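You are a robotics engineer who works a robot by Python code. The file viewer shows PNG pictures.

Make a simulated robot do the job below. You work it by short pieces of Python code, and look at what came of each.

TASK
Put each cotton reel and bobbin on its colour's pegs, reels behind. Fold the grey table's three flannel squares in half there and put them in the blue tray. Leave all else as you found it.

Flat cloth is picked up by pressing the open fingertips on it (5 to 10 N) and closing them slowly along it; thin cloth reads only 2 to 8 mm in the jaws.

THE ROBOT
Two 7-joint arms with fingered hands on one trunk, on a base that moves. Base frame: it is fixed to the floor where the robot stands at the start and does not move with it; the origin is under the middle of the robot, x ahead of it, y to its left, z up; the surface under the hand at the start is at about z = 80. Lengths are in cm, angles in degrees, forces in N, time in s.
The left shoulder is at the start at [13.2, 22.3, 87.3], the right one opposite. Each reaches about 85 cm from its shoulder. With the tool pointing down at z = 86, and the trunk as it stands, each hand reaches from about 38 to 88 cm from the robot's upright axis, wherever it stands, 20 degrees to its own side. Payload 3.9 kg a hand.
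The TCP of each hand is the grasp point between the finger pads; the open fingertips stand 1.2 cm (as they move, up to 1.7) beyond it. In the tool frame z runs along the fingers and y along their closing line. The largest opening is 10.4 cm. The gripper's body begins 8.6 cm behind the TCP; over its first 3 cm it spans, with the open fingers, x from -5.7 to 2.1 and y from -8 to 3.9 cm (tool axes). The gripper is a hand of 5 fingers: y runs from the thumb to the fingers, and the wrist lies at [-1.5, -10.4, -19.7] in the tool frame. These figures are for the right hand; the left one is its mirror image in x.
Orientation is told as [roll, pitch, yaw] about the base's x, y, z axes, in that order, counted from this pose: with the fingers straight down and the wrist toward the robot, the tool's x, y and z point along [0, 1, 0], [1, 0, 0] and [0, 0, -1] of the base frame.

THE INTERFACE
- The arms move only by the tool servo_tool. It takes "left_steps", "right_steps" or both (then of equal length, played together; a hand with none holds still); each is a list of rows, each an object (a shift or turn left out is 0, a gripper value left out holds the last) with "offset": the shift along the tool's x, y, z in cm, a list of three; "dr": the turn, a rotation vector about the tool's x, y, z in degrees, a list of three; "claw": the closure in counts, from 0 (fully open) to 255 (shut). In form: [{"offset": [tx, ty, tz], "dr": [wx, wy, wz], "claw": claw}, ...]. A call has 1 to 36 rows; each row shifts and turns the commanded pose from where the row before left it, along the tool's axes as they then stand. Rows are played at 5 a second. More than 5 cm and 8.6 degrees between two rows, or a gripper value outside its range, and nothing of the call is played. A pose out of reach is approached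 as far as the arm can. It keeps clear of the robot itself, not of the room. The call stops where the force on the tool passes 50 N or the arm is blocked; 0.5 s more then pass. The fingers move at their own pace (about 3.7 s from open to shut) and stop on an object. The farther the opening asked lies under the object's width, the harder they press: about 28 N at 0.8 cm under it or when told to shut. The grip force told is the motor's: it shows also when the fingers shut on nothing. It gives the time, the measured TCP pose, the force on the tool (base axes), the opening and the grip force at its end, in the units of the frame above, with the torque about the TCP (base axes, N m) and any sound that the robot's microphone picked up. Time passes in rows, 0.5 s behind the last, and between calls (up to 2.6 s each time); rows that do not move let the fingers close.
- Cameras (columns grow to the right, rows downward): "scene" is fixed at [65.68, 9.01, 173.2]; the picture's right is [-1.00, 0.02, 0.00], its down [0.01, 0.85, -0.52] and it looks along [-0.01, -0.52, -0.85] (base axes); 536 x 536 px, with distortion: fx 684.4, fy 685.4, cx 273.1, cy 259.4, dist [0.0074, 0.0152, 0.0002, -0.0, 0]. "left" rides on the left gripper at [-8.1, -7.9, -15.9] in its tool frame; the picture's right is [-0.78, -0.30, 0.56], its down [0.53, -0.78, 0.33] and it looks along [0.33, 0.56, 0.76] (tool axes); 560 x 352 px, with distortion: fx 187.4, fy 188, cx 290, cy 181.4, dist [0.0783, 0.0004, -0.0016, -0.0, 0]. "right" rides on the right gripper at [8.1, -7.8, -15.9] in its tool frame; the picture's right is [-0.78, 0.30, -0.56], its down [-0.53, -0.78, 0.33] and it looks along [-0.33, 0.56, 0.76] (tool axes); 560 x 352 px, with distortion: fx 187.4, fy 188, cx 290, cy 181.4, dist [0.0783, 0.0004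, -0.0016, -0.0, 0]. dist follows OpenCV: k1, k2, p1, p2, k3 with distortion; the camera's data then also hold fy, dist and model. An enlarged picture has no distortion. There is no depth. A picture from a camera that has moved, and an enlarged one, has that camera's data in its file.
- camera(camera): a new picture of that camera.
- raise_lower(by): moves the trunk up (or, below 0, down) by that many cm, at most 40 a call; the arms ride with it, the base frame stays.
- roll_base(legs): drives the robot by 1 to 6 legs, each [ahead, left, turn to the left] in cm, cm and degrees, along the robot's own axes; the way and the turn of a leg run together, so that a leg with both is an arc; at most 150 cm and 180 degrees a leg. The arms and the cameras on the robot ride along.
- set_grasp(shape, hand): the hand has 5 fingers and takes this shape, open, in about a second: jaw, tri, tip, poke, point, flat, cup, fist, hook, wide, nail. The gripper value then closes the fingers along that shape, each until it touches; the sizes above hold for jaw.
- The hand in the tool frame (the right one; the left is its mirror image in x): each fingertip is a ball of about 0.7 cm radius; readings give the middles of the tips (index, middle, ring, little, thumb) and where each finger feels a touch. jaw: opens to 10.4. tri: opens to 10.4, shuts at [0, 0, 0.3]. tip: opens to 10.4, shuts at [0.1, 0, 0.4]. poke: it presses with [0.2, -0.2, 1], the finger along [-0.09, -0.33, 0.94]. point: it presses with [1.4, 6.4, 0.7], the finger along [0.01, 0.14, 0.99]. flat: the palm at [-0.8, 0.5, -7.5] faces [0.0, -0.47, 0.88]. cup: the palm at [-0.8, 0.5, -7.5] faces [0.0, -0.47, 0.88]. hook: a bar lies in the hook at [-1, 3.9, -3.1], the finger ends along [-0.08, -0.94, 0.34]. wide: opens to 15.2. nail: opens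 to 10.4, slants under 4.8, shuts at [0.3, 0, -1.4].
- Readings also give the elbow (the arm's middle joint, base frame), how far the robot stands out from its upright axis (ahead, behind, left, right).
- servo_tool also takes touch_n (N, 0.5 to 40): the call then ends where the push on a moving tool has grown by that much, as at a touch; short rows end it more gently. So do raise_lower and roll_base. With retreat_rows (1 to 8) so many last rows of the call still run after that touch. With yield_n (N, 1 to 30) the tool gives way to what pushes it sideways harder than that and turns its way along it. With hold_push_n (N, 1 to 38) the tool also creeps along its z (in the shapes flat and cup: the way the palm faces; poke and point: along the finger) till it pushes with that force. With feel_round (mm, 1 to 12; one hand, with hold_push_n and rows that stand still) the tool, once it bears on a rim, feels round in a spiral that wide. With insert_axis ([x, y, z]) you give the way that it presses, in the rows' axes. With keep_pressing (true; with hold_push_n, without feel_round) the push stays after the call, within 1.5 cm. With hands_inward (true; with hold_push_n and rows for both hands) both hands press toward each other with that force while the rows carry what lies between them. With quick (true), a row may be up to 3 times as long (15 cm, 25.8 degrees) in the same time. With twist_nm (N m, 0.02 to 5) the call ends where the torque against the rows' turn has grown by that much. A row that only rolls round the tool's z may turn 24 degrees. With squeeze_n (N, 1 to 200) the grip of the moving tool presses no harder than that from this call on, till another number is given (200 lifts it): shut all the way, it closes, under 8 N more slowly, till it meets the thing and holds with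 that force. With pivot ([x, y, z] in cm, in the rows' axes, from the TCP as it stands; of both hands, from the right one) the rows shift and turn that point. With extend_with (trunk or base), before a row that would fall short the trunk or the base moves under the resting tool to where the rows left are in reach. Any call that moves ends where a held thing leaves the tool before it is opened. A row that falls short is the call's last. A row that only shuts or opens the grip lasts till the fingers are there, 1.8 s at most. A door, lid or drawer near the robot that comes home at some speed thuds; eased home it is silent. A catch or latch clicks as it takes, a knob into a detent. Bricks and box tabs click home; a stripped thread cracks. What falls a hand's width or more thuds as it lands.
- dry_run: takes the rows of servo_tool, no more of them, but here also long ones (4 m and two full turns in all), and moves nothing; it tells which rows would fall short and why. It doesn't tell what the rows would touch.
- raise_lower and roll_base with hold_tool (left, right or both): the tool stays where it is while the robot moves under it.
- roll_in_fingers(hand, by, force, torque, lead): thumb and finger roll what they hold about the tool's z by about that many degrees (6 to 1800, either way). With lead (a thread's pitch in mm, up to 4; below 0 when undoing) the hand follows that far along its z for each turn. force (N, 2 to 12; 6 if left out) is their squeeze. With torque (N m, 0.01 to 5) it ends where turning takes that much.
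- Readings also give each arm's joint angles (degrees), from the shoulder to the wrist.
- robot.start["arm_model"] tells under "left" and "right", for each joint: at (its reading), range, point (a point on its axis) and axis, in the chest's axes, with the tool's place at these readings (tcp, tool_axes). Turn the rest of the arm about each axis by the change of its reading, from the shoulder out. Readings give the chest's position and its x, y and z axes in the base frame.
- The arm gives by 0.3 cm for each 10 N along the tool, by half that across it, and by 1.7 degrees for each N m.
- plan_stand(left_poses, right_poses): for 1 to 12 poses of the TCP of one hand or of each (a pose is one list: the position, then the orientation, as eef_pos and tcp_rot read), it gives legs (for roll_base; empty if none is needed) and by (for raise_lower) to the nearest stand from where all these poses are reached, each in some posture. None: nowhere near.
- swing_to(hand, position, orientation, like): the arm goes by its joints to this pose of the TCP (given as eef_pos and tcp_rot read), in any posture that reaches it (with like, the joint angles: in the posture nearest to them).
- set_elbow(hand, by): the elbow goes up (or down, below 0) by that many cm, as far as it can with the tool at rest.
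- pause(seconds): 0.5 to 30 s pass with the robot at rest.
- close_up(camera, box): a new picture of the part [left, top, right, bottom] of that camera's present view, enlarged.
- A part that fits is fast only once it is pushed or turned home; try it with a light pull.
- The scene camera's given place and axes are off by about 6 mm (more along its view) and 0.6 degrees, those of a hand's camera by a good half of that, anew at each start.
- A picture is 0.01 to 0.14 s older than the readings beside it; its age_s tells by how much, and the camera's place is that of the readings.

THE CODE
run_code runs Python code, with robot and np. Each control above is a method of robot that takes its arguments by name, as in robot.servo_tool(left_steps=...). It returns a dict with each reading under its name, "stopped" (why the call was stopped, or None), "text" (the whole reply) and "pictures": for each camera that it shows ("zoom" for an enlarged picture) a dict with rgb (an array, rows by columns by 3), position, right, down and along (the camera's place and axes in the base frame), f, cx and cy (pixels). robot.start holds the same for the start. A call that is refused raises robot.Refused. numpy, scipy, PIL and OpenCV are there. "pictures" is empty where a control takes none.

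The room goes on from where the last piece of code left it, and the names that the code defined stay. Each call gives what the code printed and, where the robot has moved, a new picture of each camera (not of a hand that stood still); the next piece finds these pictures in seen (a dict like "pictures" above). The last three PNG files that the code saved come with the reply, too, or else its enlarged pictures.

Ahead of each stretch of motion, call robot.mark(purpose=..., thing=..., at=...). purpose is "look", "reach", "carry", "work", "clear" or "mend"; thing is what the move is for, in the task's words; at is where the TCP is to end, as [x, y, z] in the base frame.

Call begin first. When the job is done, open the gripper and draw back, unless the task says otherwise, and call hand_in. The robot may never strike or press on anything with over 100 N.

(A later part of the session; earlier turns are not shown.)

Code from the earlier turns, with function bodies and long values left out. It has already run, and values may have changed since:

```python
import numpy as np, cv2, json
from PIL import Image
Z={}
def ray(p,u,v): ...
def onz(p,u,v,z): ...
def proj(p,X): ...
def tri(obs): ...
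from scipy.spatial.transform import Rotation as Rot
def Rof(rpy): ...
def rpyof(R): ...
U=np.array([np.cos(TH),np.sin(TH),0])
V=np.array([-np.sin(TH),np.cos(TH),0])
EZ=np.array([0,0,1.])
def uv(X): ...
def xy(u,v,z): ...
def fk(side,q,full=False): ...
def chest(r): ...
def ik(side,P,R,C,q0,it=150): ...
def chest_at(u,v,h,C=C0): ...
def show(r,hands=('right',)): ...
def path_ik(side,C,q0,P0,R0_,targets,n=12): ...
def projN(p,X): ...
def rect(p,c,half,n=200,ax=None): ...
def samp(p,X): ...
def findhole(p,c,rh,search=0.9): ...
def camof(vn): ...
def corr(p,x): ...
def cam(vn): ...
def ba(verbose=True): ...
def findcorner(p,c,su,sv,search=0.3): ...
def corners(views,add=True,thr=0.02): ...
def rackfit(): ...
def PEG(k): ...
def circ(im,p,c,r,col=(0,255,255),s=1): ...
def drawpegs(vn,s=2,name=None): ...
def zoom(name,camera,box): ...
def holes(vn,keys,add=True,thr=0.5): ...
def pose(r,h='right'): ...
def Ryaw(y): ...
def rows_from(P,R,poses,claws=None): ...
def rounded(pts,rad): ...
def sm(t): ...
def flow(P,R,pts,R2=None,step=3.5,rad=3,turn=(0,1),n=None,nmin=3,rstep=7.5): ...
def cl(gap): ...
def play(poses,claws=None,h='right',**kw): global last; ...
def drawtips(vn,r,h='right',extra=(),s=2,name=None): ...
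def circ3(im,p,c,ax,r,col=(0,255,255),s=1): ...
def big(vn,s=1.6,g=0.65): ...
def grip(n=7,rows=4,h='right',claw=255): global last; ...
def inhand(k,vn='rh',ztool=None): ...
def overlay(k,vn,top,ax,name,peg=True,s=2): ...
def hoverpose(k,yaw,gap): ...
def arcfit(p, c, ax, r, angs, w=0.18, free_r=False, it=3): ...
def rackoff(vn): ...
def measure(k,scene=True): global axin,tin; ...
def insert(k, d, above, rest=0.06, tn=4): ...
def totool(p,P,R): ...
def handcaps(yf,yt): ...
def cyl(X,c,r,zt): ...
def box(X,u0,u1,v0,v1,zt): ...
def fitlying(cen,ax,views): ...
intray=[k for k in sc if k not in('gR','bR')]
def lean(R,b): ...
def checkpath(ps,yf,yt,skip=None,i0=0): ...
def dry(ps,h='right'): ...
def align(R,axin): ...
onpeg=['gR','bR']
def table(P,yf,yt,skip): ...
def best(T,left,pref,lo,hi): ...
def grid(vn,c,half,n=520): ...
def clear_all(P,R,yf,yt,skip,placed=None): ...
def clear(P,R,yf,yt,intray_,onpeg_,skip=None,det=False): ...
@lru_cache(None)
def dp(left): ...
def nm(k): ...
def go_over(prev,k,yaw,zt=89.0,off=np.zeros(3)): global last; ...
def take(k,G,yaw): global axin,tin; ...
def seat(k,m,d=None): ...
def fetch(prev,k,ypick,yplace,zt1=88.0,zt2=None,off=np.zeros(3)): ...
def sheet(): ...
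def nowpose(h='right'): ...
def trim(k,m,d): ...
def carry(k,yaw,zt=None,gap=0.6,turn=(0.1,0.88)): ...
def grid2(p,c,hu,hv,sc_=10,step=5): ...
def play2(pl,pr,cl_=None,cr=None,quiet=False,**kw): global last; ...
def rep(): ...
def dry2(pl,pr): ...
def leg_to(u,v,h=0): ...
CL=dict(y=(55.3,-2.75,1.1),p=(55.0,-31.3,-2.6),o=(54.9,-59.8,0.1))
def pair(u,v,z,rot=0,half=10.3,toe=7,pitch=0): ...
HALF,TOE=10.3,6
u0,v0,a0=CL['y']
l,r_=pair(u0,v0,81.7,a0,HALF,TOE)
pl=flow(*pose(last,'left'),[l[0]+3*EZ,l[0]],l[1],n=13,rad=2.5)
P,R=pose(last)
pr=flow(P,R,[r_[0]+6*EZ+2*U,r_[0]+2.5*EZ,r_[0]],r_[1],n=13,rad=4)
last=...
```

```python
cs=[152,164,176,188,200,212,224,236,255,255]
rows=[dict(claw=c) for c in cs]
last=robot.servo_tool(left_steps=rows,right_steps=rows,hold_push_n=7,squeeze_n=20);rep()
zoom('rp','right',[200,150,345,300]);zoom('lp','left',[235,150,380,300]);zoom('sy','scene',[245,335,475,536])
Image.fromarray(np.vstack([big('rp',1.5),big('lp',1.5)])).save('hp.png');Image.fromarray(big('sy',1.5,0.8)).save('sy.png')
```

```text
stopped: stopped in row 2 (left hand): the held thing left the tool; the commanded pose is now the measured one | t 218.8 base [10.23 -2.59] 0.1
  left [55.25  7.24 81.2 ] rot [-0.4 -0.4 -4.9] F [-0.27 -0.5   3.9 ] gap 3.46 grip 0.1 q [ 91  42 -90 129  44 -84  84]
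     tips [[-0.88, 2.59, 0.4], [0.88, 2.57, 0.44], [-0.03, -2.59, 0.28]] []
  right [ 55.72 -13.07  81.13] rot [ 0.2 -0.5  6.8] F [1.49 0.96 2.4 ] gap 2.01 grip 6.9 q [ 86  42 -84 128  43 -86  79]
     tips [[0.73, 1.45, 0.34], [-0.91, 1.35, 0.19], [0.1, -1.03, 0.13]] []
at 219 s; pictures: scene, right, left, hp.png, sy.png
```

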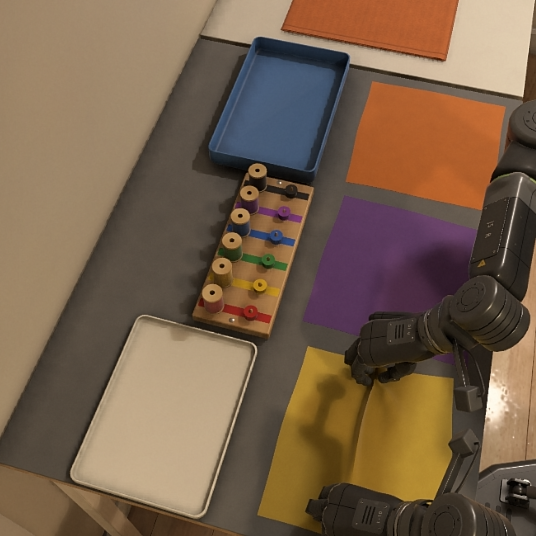

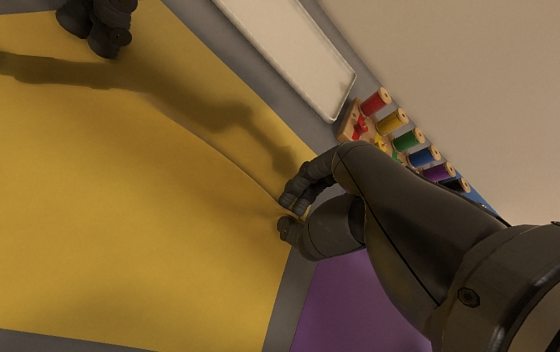

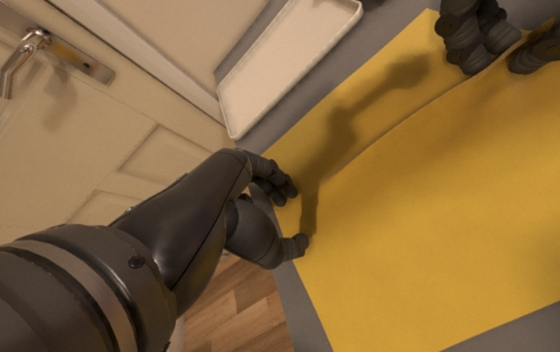

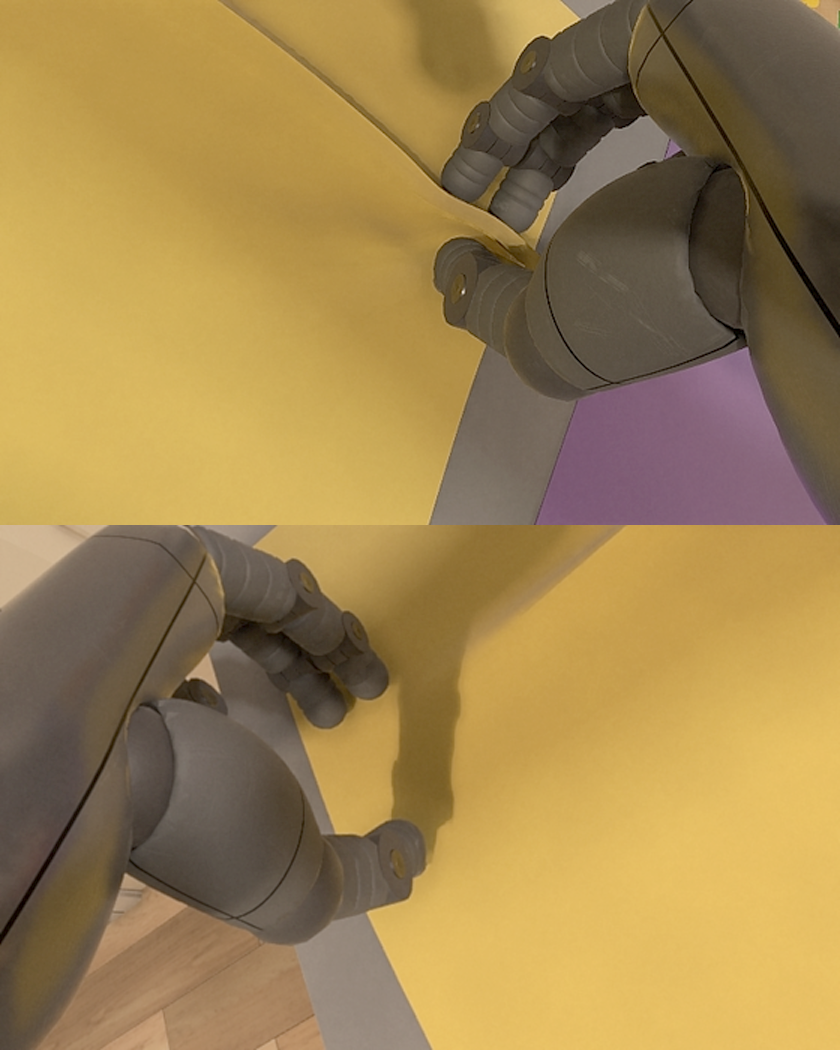

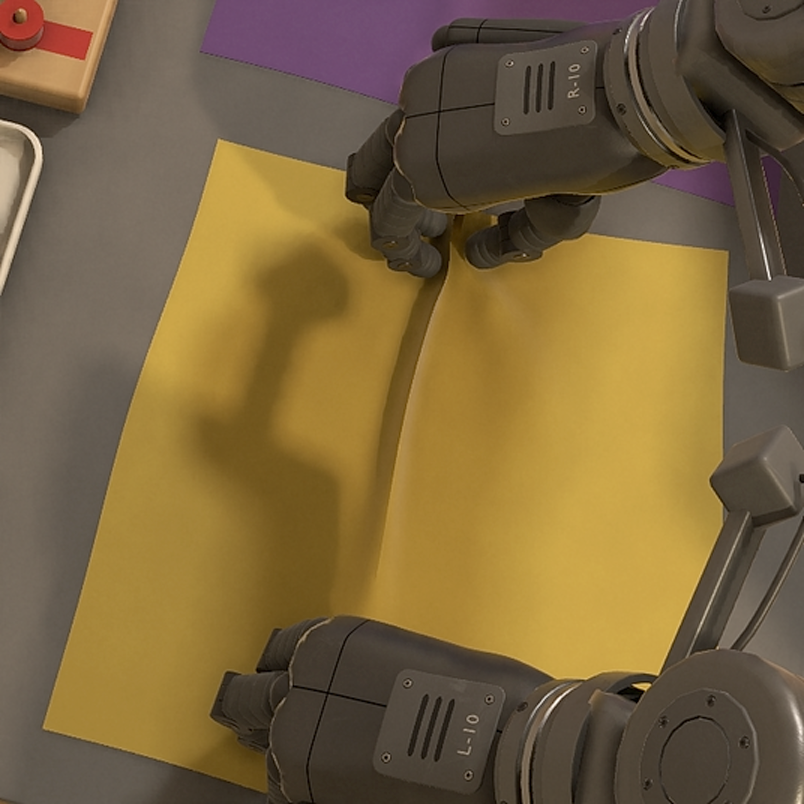

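```python
rows=[{},{}]+[dict(claw=255)]*6
last=robot.servo_tool(left_steps=rows,right_steps=rows,hold_push_n=7,squeeze_n=20);rep()
def clothpics(box=(245,335,475,536)):
    zoom('rp','right',[200,150,345,300]);zoom('lp','left',[235,150,380,300]);zoom('sy','scene',box)
    Image.fromarray(np.vstack([big('rp',1.3),big('lp',1.3)])).save('hp.png');Image.fromarray(big('sy',1.5,0.8)).save('sy.png')
clothpics()
```

```text
stopped: None | t 223.2 base [10.23 -2.59] 0.1
  left [55.22  7.1  81.18] rot [-0.5 -0.5 -5. ] F [-0.82 -2.53  6.6 ] gap 0.0 grip 20.1 q [ 91  42 -90 129  44 -84  84]
     tips [[-1.1, 0.4, 0.38], [1.01, -0.57, -0.05], [-0.06, -0.17, 0.12]] ['left_touch: [[-0.86, 0.84, 1.2], -, -, -, -]']
  right [ 55.65 -13.08  81.23] rot [ 0.2 -0.7  6.8] F [ 1.44 -0.31  6.5 ] gap 0.0 grip 20.1 q [ 86  42 -84 128  43 -86  79]
     tips [[0.8, 0.7, 0.41], [-0.64, 0.59, 0.29], [0.25, -0.33, 0.07]] []
at 223 s; pictures: scene, right, left, hp.png, sy.png
```

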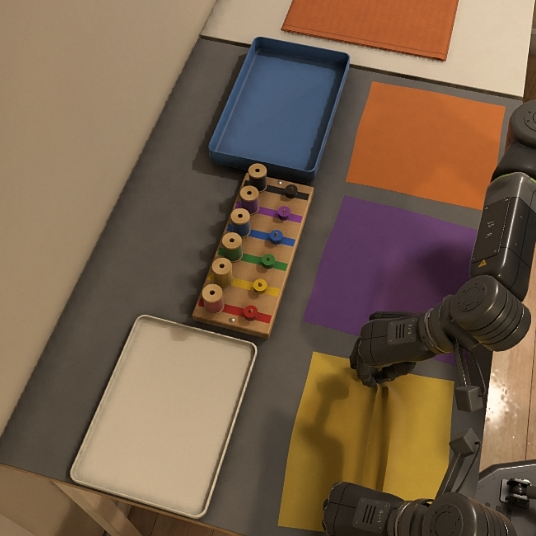

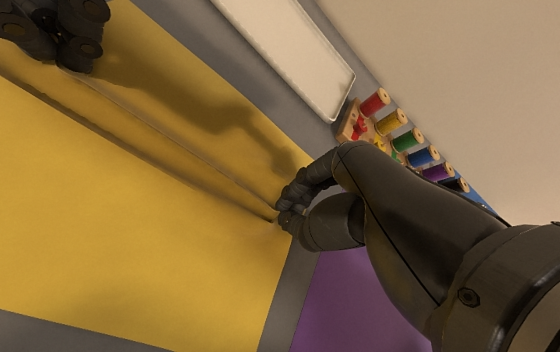

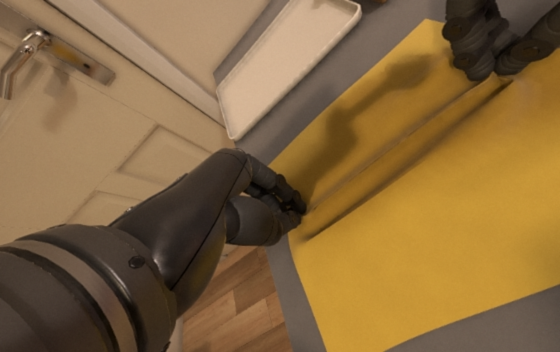

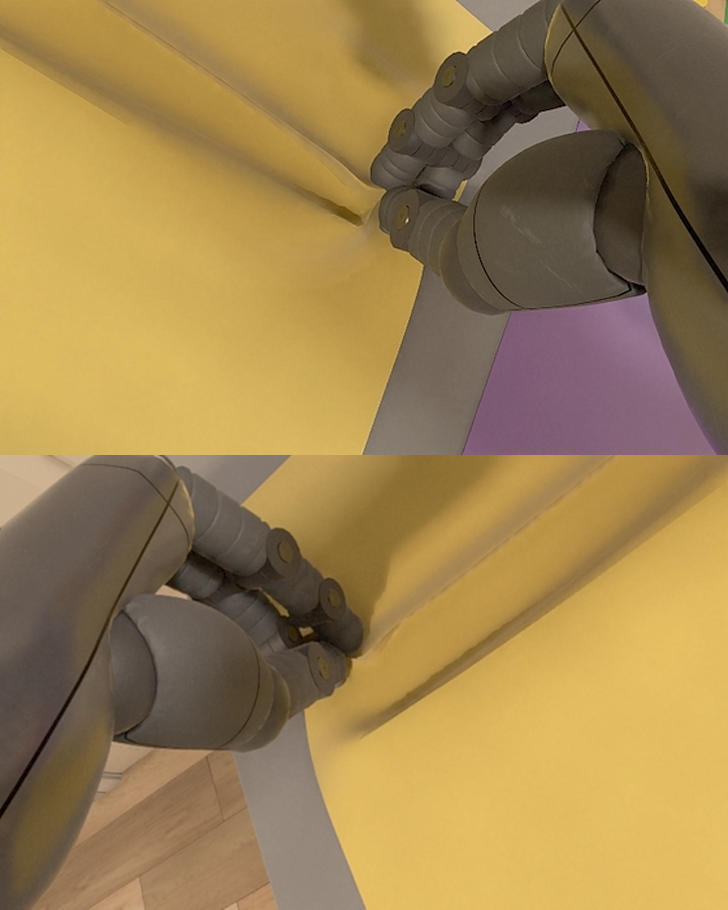

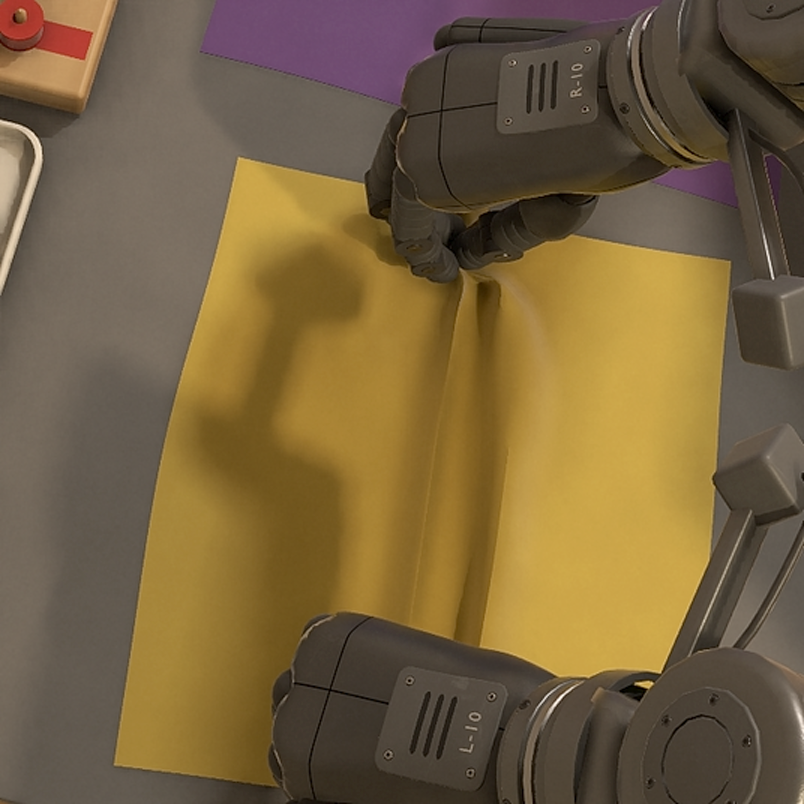

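```python
print([uv(onz(cam('sy'),a/1.5,b/1.5,80.2))[:2] for a,b in [(115,765),(238,157),(730,260)]])
Z['lf']=seen['left'];print(uv(onz(cam('lf'),321,351,80.2)))
def lift2(dz,n=5,du=0,**kw):
    a=pose(last,'left');b=pose(last,'right')
    return play2(flow(*a,[a[0]+dz*EZ+du*U],n=n),flow(*b,[b[0]+dz*EZ+du*U],n=n),**kw)
robot.mark(purpose='work',thing='yellow flannel square',at=(pose(last)[0]+15*EZ).tolist())
lift2(4.5,6);clothpics()
```

```text
[array([64.14, 10.02]), array([ 65.43, -14.86]), array([ 44.79, -15.73])]
[45.03  9.63 80.2 ]
stopped: None | t 224.9 base [10.23 -2.59] 0.1
  left [55.21  7.25 85.37] rot [-0.2 -0.3 -4.9] F [-0.34  0.11 -0.5 ] gap 0.0 grip 2.7 q [ 95  42 -86 130  52 -88  83]
     tips [[-0.97, 0.16, 0.41], [0.97, -0.58, -0.3], [-0.02, 0.68, -0.21]] []
  right [ 55.64 -13.09  85.4 ] rot [ 0.1 -0.4  6.9] F [ 0.12  0.66 -0.4 ] gap 0.0 grip 19.6 q [ 90  42 -80 129  50 -89  77]
     tips [[0.8, 0.7, 0.41], [-0.61, 0.48, 0.32], [0.25, -0.33, 0.07]] []
at 225 s; pictures: scene, right, left, hp.png, sy.png
```

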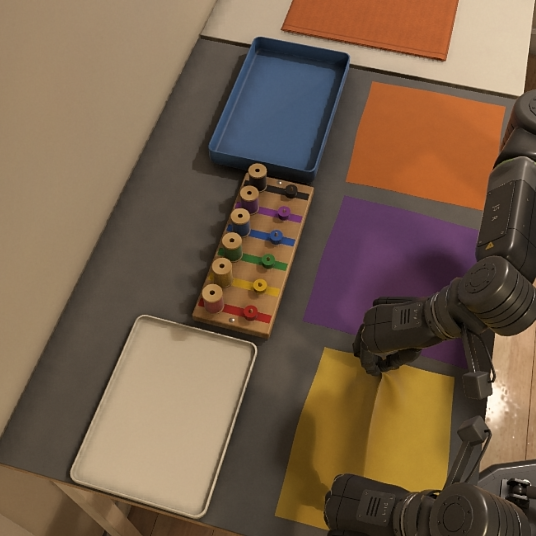

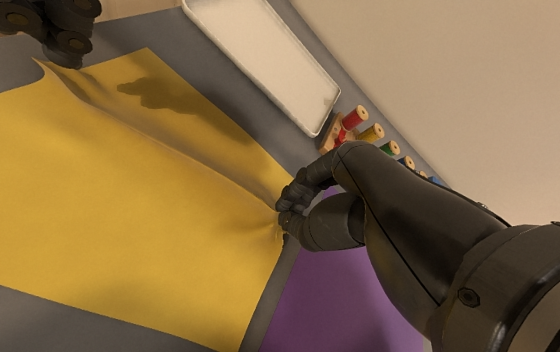

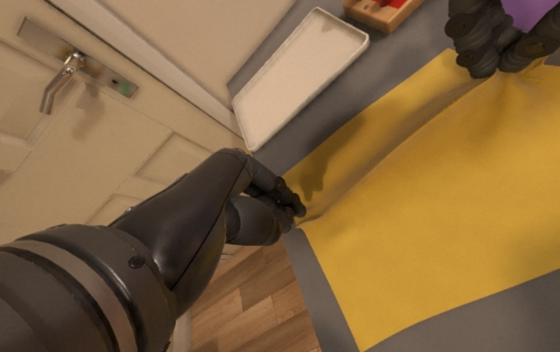

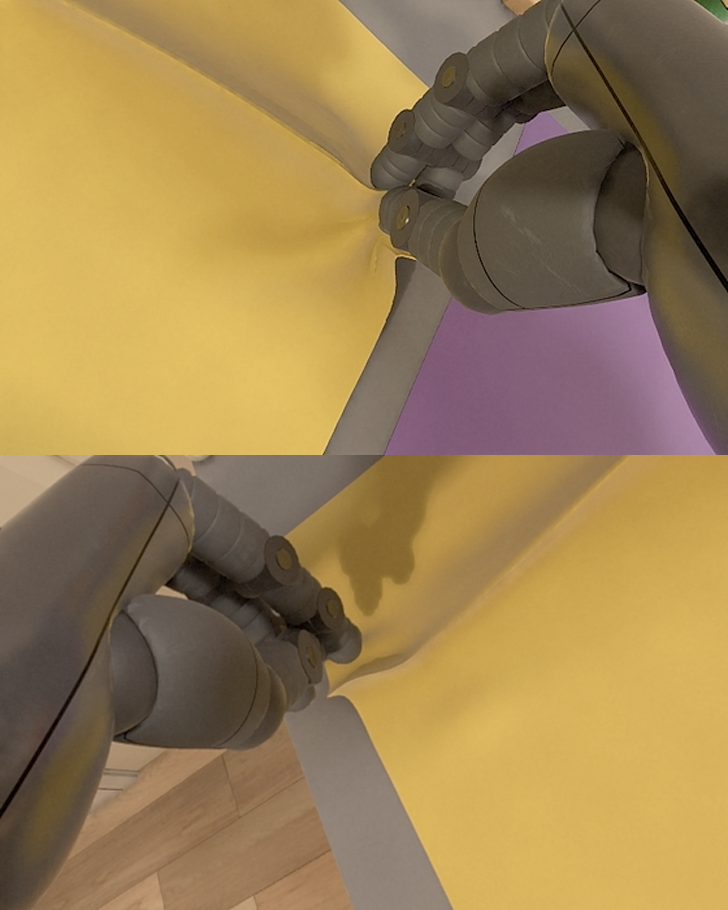

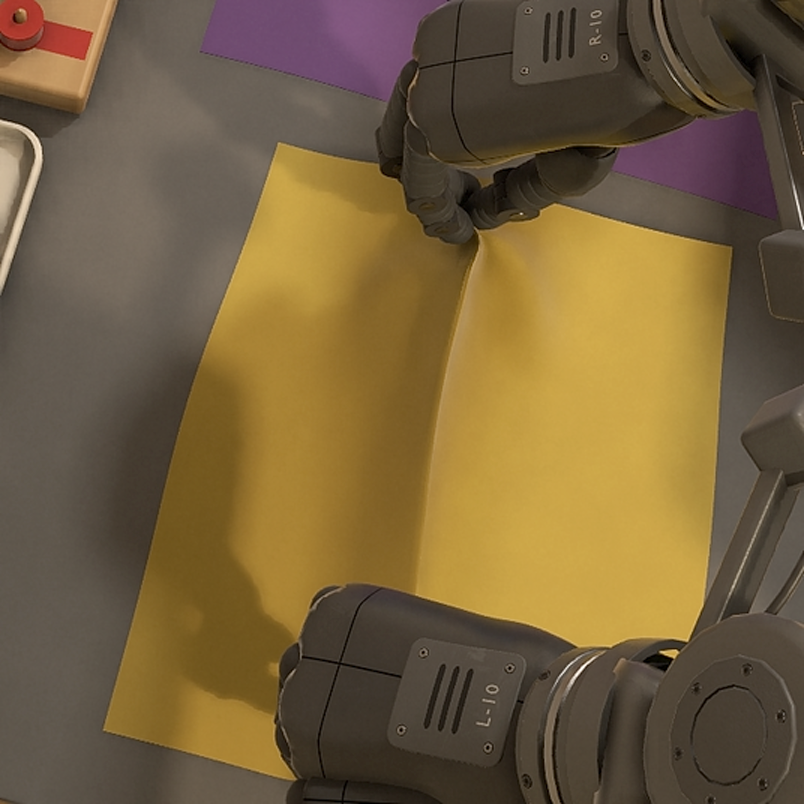

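```python
robot.mark(purpose='mend',thing='yellow flannel square',at=xy(55,6.8,81.2).tolist())
last=robot.servo_tool(left_steps=[dict(claw=140)]);rep()
zoom('lp','left',[230,110,420,352]);zoom('rp','right',[0,20,200,146])
Image.fromarray(big('lp',2,0.9)).save('lp.png');Image.fromarray(big('rp',2,0.9)).save('rp.png')
```

```text
stopped: None | t 226.4 base [10.23 -2.59] 0.1
  left [55.21  7.23 85.34] rot [-0.3 -0.3 -4.9] F [-0.22  0.04 -0.2 ] gap 4.72 grip 0.1 q [ 95  42 -86 130  51 -88  83]
     tips [[-0.92, 3.09, 0.35], [0.86, 3.07, 0.43], [0.13, -3.18, 0.18]] []
  right [ 55.61 -13.02  85.41] rot [ 0.1 -0.4  6.9] F [ 0.12  0.66 -0.3 ] gap 0.0 grip 19.7 q [ 90  42 -80 129  50 -90  77]
     tips [[0.8, 0.7, 0.41], [-0.61, 0.48, 0.32], [0.25, -0.33, 0.07]] []
at 226 s; pictures: scene, left, lp.png, rp.png
```

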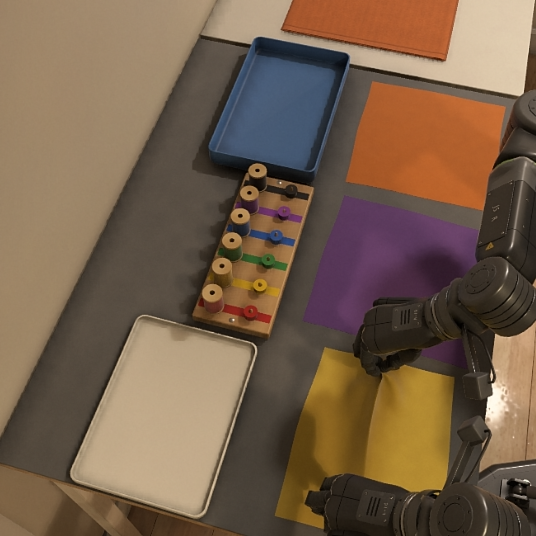

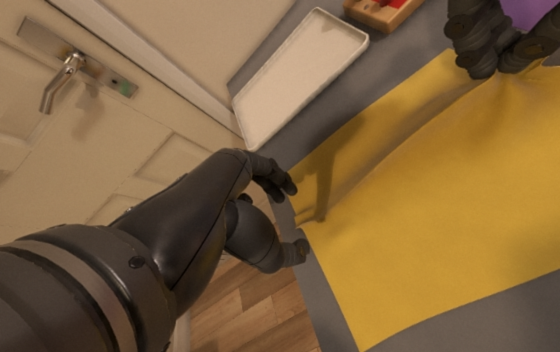

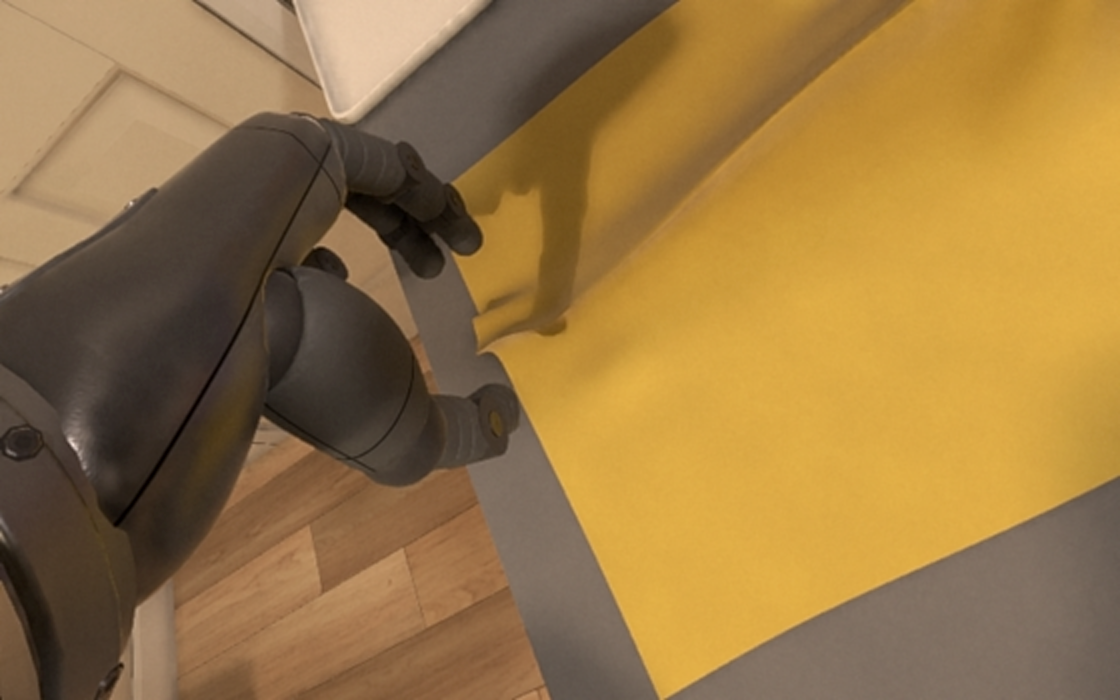

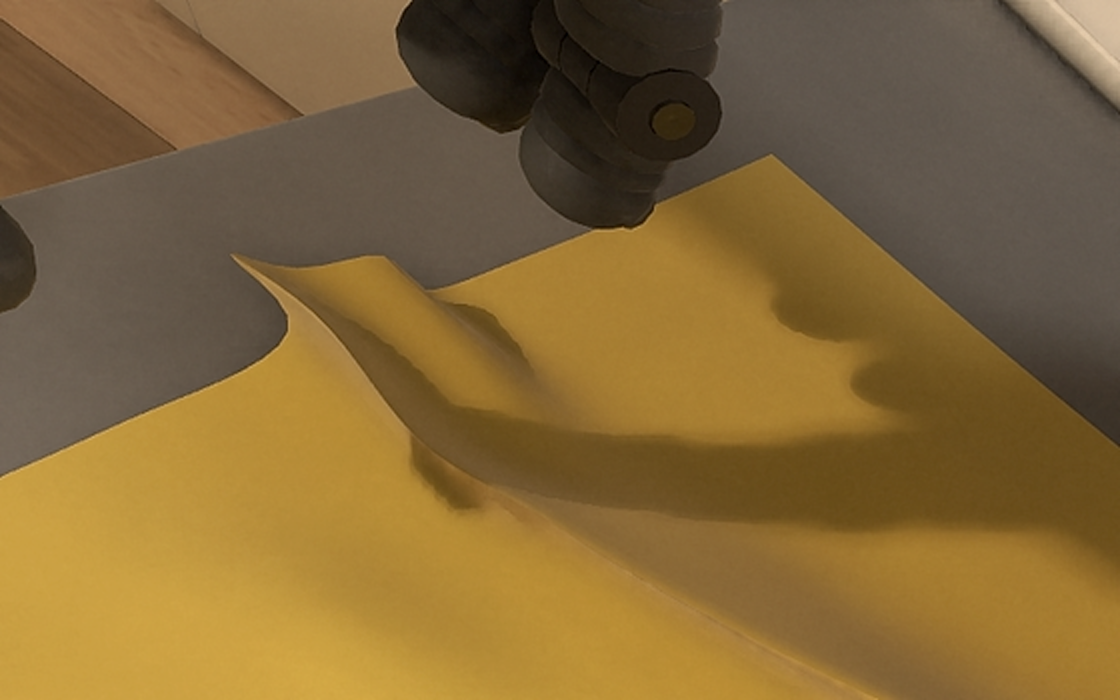

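```python
for n,a,b in [('apex',(232,254),(478,354)),('bump',(384,256),(474,320)),('far corner',(772,154),(452,183))]:
    X,res=tri([(cam('rp'),a[0]/2,a[1]/2),(cam('lp'),b[0]/2,b[1]/2)]);print(n,uv(X),res)
print('near corner',uv(onz(cam('lp'),661/2,699/2,80.2)),'far',uv(onz(cam('rp'),772/2,154/2,80.2)))
print('edge near',uv(onz(cam('rp'),250/2,365/2,80.2)),uv(onz(cam('rp'),0,476/2,80.2)),'edge far',uv(onz(cam('rp'),430/2,291/2,80.2)))
zoom('sy','scene',[245,335,475,536])
print([uv(onz(cam('sy'),a/1.5,b/1.5,80.2))[:2] for a,b in [(104,730),(278,143),(731,247)]])
```

```text
apex [55.26  8.72 82.24] [0.03, 0.03]
bump [57.07  8.67 81.38] [0.05, 0.05]
far corner [61.09  5.69 84.52] [0.02, 0.02]
near corner [43.59  8.58 80.2 ] far [64.88  8.87 80.2 ]
edge near [54.93  8.79 80.2 ] [51.71  8.65 80.2 ] edge far [57.72  8.83 80.2 ]
[array([64.85,  8.93]), array([ 63.95, -15.94]), array([ 44.82, -16.31])]
at 226 s; pictures: 316_zoom.png
```

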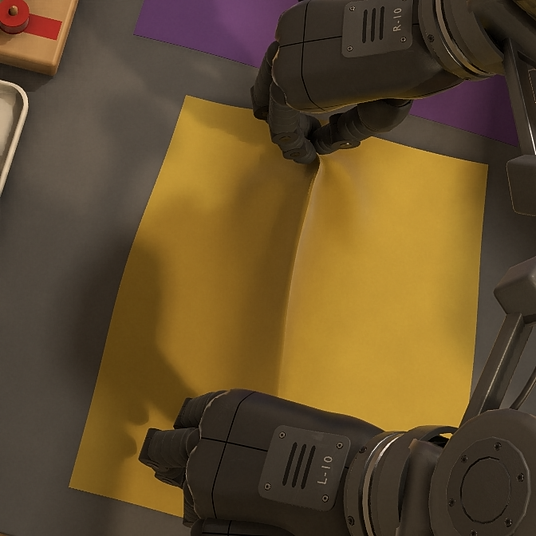

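```python
def play1(h,ps,claws=None,**kw):
    global last
    last=robot.servo_tool(**{h+'_steps':rows_from(*pose(last,h),ps,claws)},**kw);rep();return last
P,R=pose(last,'left');T_=xy(54.9,6.6,81.45)
play1('left',flow(P,R,[T_+2.5*EZ,T_],Ryaw(-7),n=7,rad=1.5))
last=robot.servo_tool(left_steps=[{}]*3+[dict(claw=255)]*8,hold_push_n=5,squeeze_n=7);rep()
clothpics()
```

```text
stopped: None | t 228.1 base [10.23 -2.59] 0.1
  left [54.91  6.67 81.41] rot [-0.2 -0.1 -6.8] F [ 0.   0.  -0.1] gap 4.65 grip 0.0 q [ 91  42 -90 129  45 -84  83]
     tips [[-0.92, 3.09, 0.35], [0.86, 3.07, 0.43], [-0.05, -3.14, 0.3]] []
  right [ 55.61 -13.05  85.39] rot [ 0.1 -0.4  6.9] F [ 0.15  0.56 -0.3 ] gap 0.0 grip 19.7 q [ 90  42 -80 129  50 -89  77]
     tips [[0.8, 0.7, 0.41], [-0.61, 0.48, 0.32], [0.25, -0.33, 0.07]] []
stopped: None | t 232.6 base [10.23 -2.59] 0.1
  left [54.92  6.61 81.15] rot [-0.2 -0.2 -6.8] F [ 0.08 -0.29  4.8 ] gap 0.2 grip 6.8 q [ 91  42 -90 129  44 -84  83]
     tips [[-0.9, -0.13, 0.22], [0.91, -0.09, 0.31], [-0.07, -1.73, 0.33]] []
  right [ 55.6  -13.05  85.4 ] rot [ 0.2 -0.4  6.9] F [-0.16  0.89 -0.6 ] gap 0.0 grip 19.6 q [ 90  42 -80 129  50 -89  77]
     tips [[0.8, 0.7, 0.41], [-0.61, 0.48, 0.32], [0.25, -0.33, 0.07]] []
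at 233 s; pictures: scene, left, hp.png, sy.png
```

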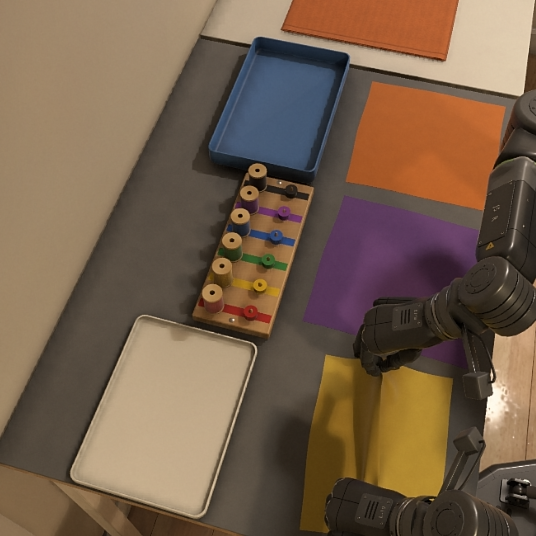

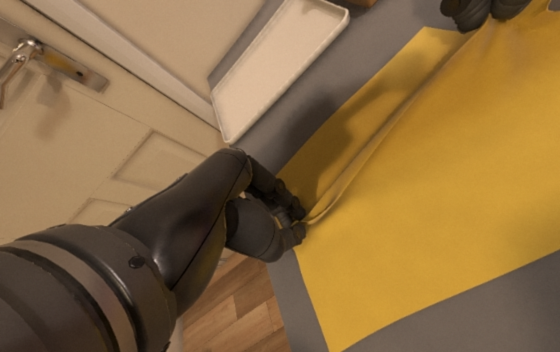

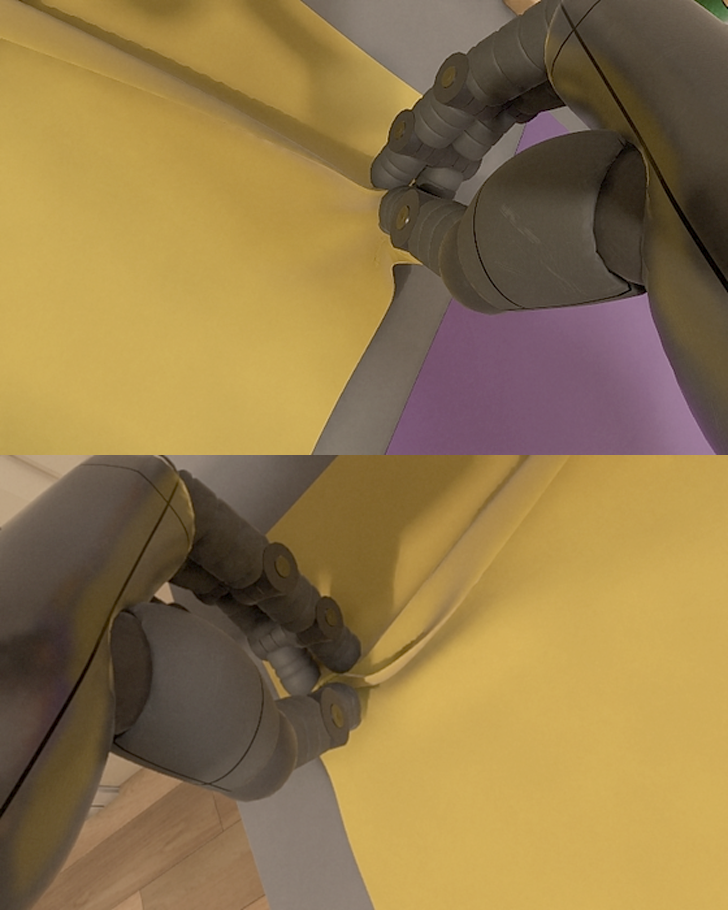

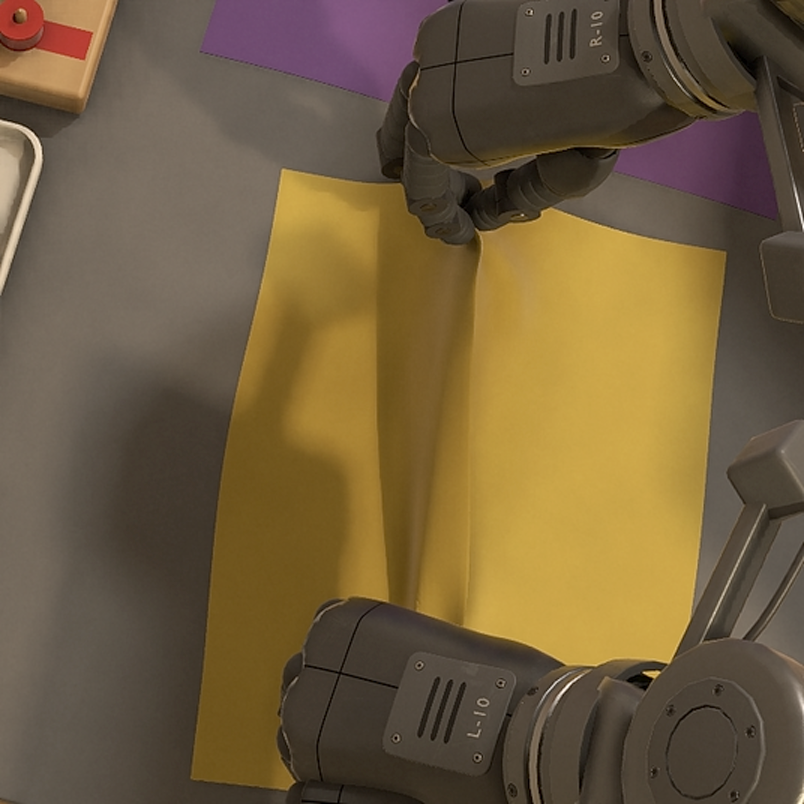

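```python
robot.mark(purpose='work',thing='yellow flannel square',at=xy(52,-13.2,96.5).tolist())
a=pose(last,'left');b=pose(last,'right')
pl=flow(*a,[xy(55.0,6.9,88),xy(53.1,6.95,96.5)],n=14);pr=flow(*b,[xy(55,-13.2,89.5),xy(52,-13.2,96.5)],n=14)
play2(pl,pr);clothpics()
```

```text
stopped: None | t 235.8 base [10.23 -2.59] 0.1
  left [53.12  6.89 96.22] rot [-0.2 -0.1 -6.8] F [-0.32  0.01 -0.4 ] gap 0.07 grip 7.5 q [107  41 -75 130  70 -96  79]
     tips [[-0.9, -0.13, 0.22], [0.87, -0.3, 0.16], [-0.09, -1.52, 0.31]] []
  right [ 52.   -13.19  96.46] rot [ 0.1 -0.4  6.9] F [-0.    0.73  0.  ] gap 0.0 grip 20.2 q [ 103   40  -69  132   70 -101   79]
     tips [[0.8, 0.7, 0.41], [-0.61, 0.48, 0.32], [0.25, -0.33, 0.07]] []
at 236 s; pictures: scene, right, left, hp.png, sy.png
```

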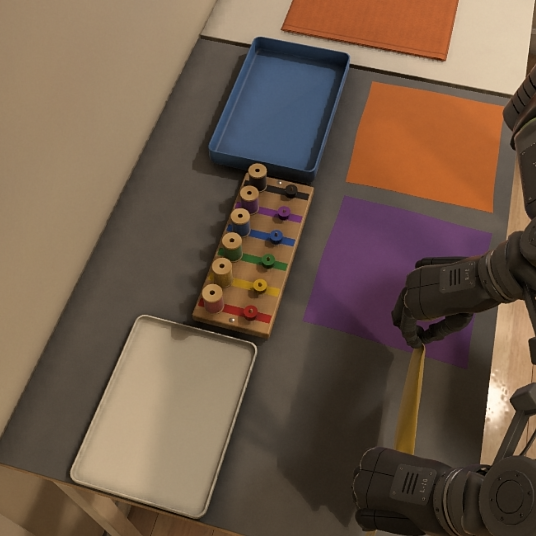

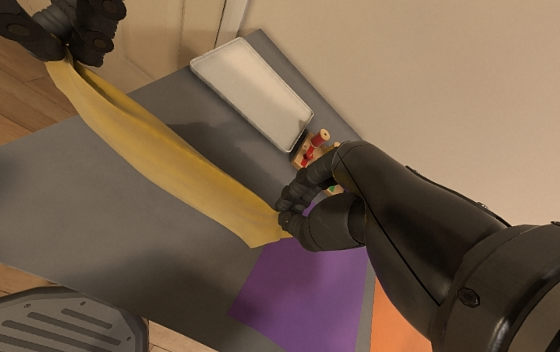

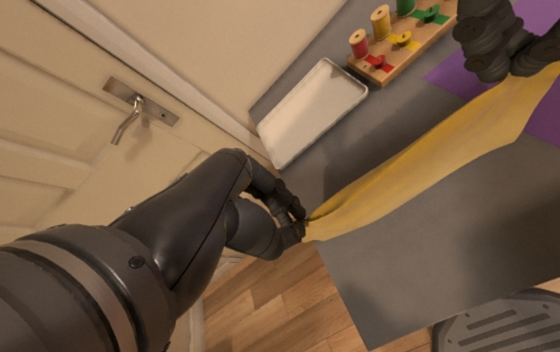

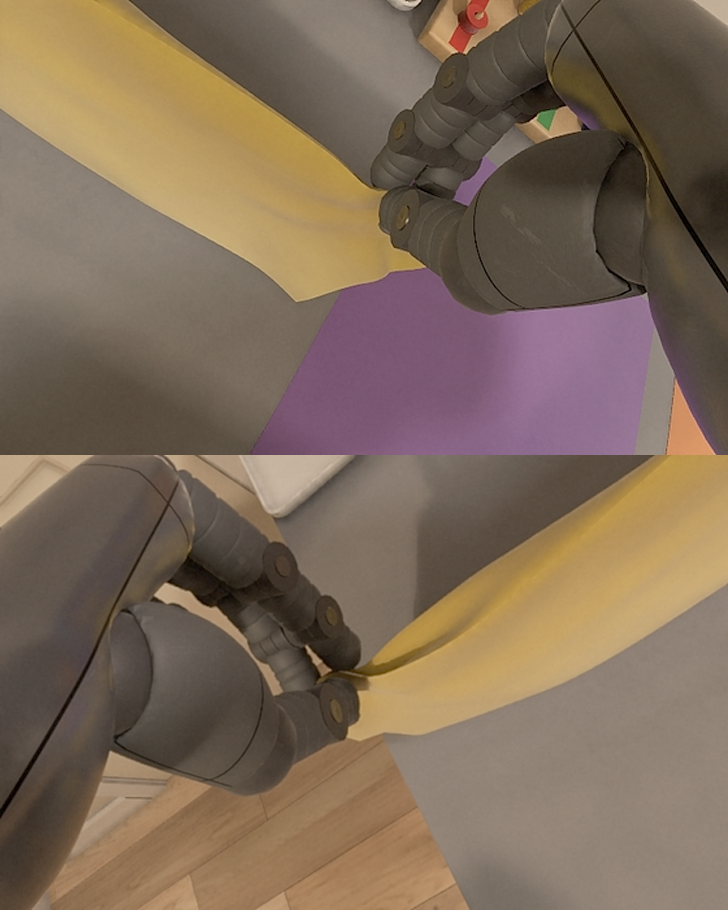

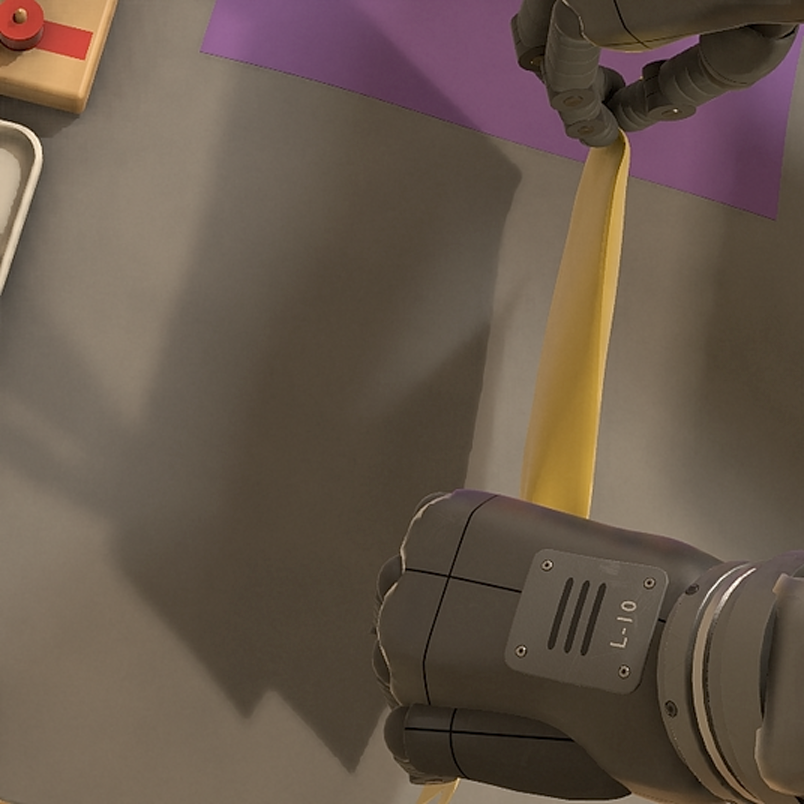

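```python
zoom('rp','right',[20,20,340,270]);zoom('lp','left',[270,40,560,260])
Image.fromarray(big('rp',2,0.9)).save('rp.png');Image.fromarray(big('lp',2,0.9)).save('lp.png')
Z['rf']=seen['right'];Z['lf']=seen['left']
print(uv(tri([(cam('rf'),251,247),(cam('lf'),514,142)])[0]),tri([(cam('rf'),251,247),(cam('lf'),514,142)])[1])
X,e=tri([(cam('rf'),138,172),(cam('lf'),325,241)]);print(uv(X),e)
```

```text
[ 51.23 -15.52  83.18] [0.09, 0.09]
[ -4.24 -53.24 272.19] [1.5, 1.5]
at 236 s; pictures: rp.png, lp.png
```

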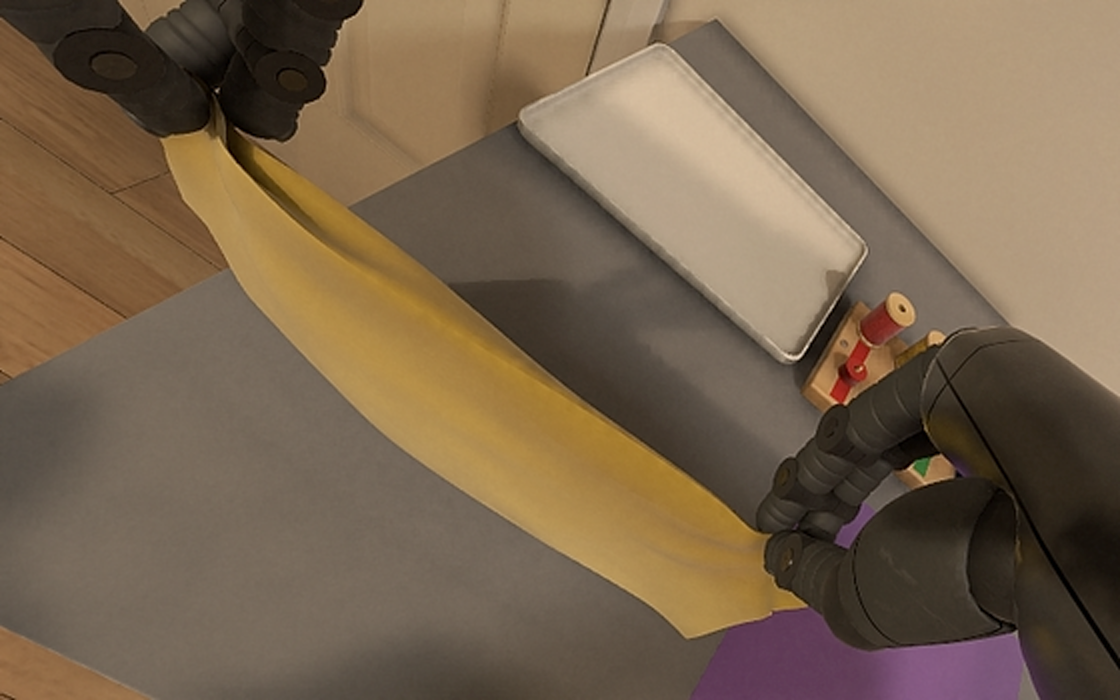

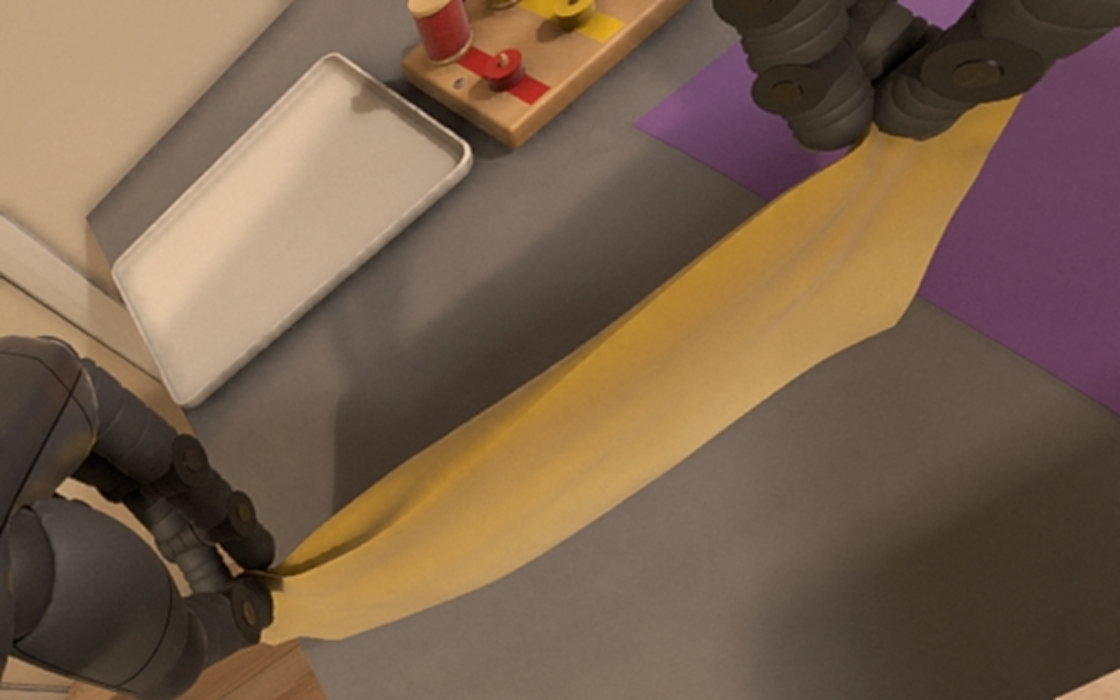

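```python
X,e=tri([(cam('rp'),250/2,297/2),(cam('lp'),345/2,638/2)]);print(uv(X),e)
def laypath(P,du,zend,n,lead=1.0,zt=93.5):
    # from P: on a slant down to zend, going du along U
    pts=[P+lead*U+(zt-P[2])*EZ,P+(du-1.2)*U+(zend+0.4-P[2])*EZ,P+du*U+(zend-P[2])*EZ]
    path,s=rounded([P]+pts,2.0);t=np.arange(1,n+1)/n
    w=0.5*sm(t)+0.5*t
    return [np.array([np.interp(x*s[-1],s,path[:,j]) for j in range(3)]) for x in w]
a=pose(last,'left');b=pose(last,'right')
pl=[(p,a[1]) for p in laypath(a[0],13.5,82.1,20,1.2)];pr=[(p,b[1]) for p in laypath(b[0],13.5,82.1,20,1.2)]
if dry2(pl,pr):
    robot.mark(purpose='work',thing='yellow flannel square',at=pr[-1][0].tolist())
    play2(pl,pr);clothpics()
```

```text
[52.8   8.53 83.97] [0.04, 0.04]
['every row is in reach']
stopped: None | t 240.9 base [10.23 -2.59] 0.1
  left [66.66  6.99 82.04] rot [-0.2 -0.1 -6.8] F [ 0.08 -0.29 -0.3 ] gap 0.07 grip 7.4 q [ 92  36 -87 105  50 -73  67]
     tips [[-0.9, -0.13, 0.22], [0.87, -0.3, 0.16], [-0.09, -1.52, 0.31]] []
  right [ 65.51 -13.16  82.14] rot [ 0.2 -0.3  6.9] F [-0.14  0.48  0.1 ] gap 0.0 grip 20.4 q [ 88  37 -82 108  48 -77  65]
     tips [[0.8, 0.7, 0.41], [-0.61, 0.48, 0.32], [0.25, -0.33, 0.07]] []
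at 241 s; pictures: scene, right, left, hp.png, sy.png
```

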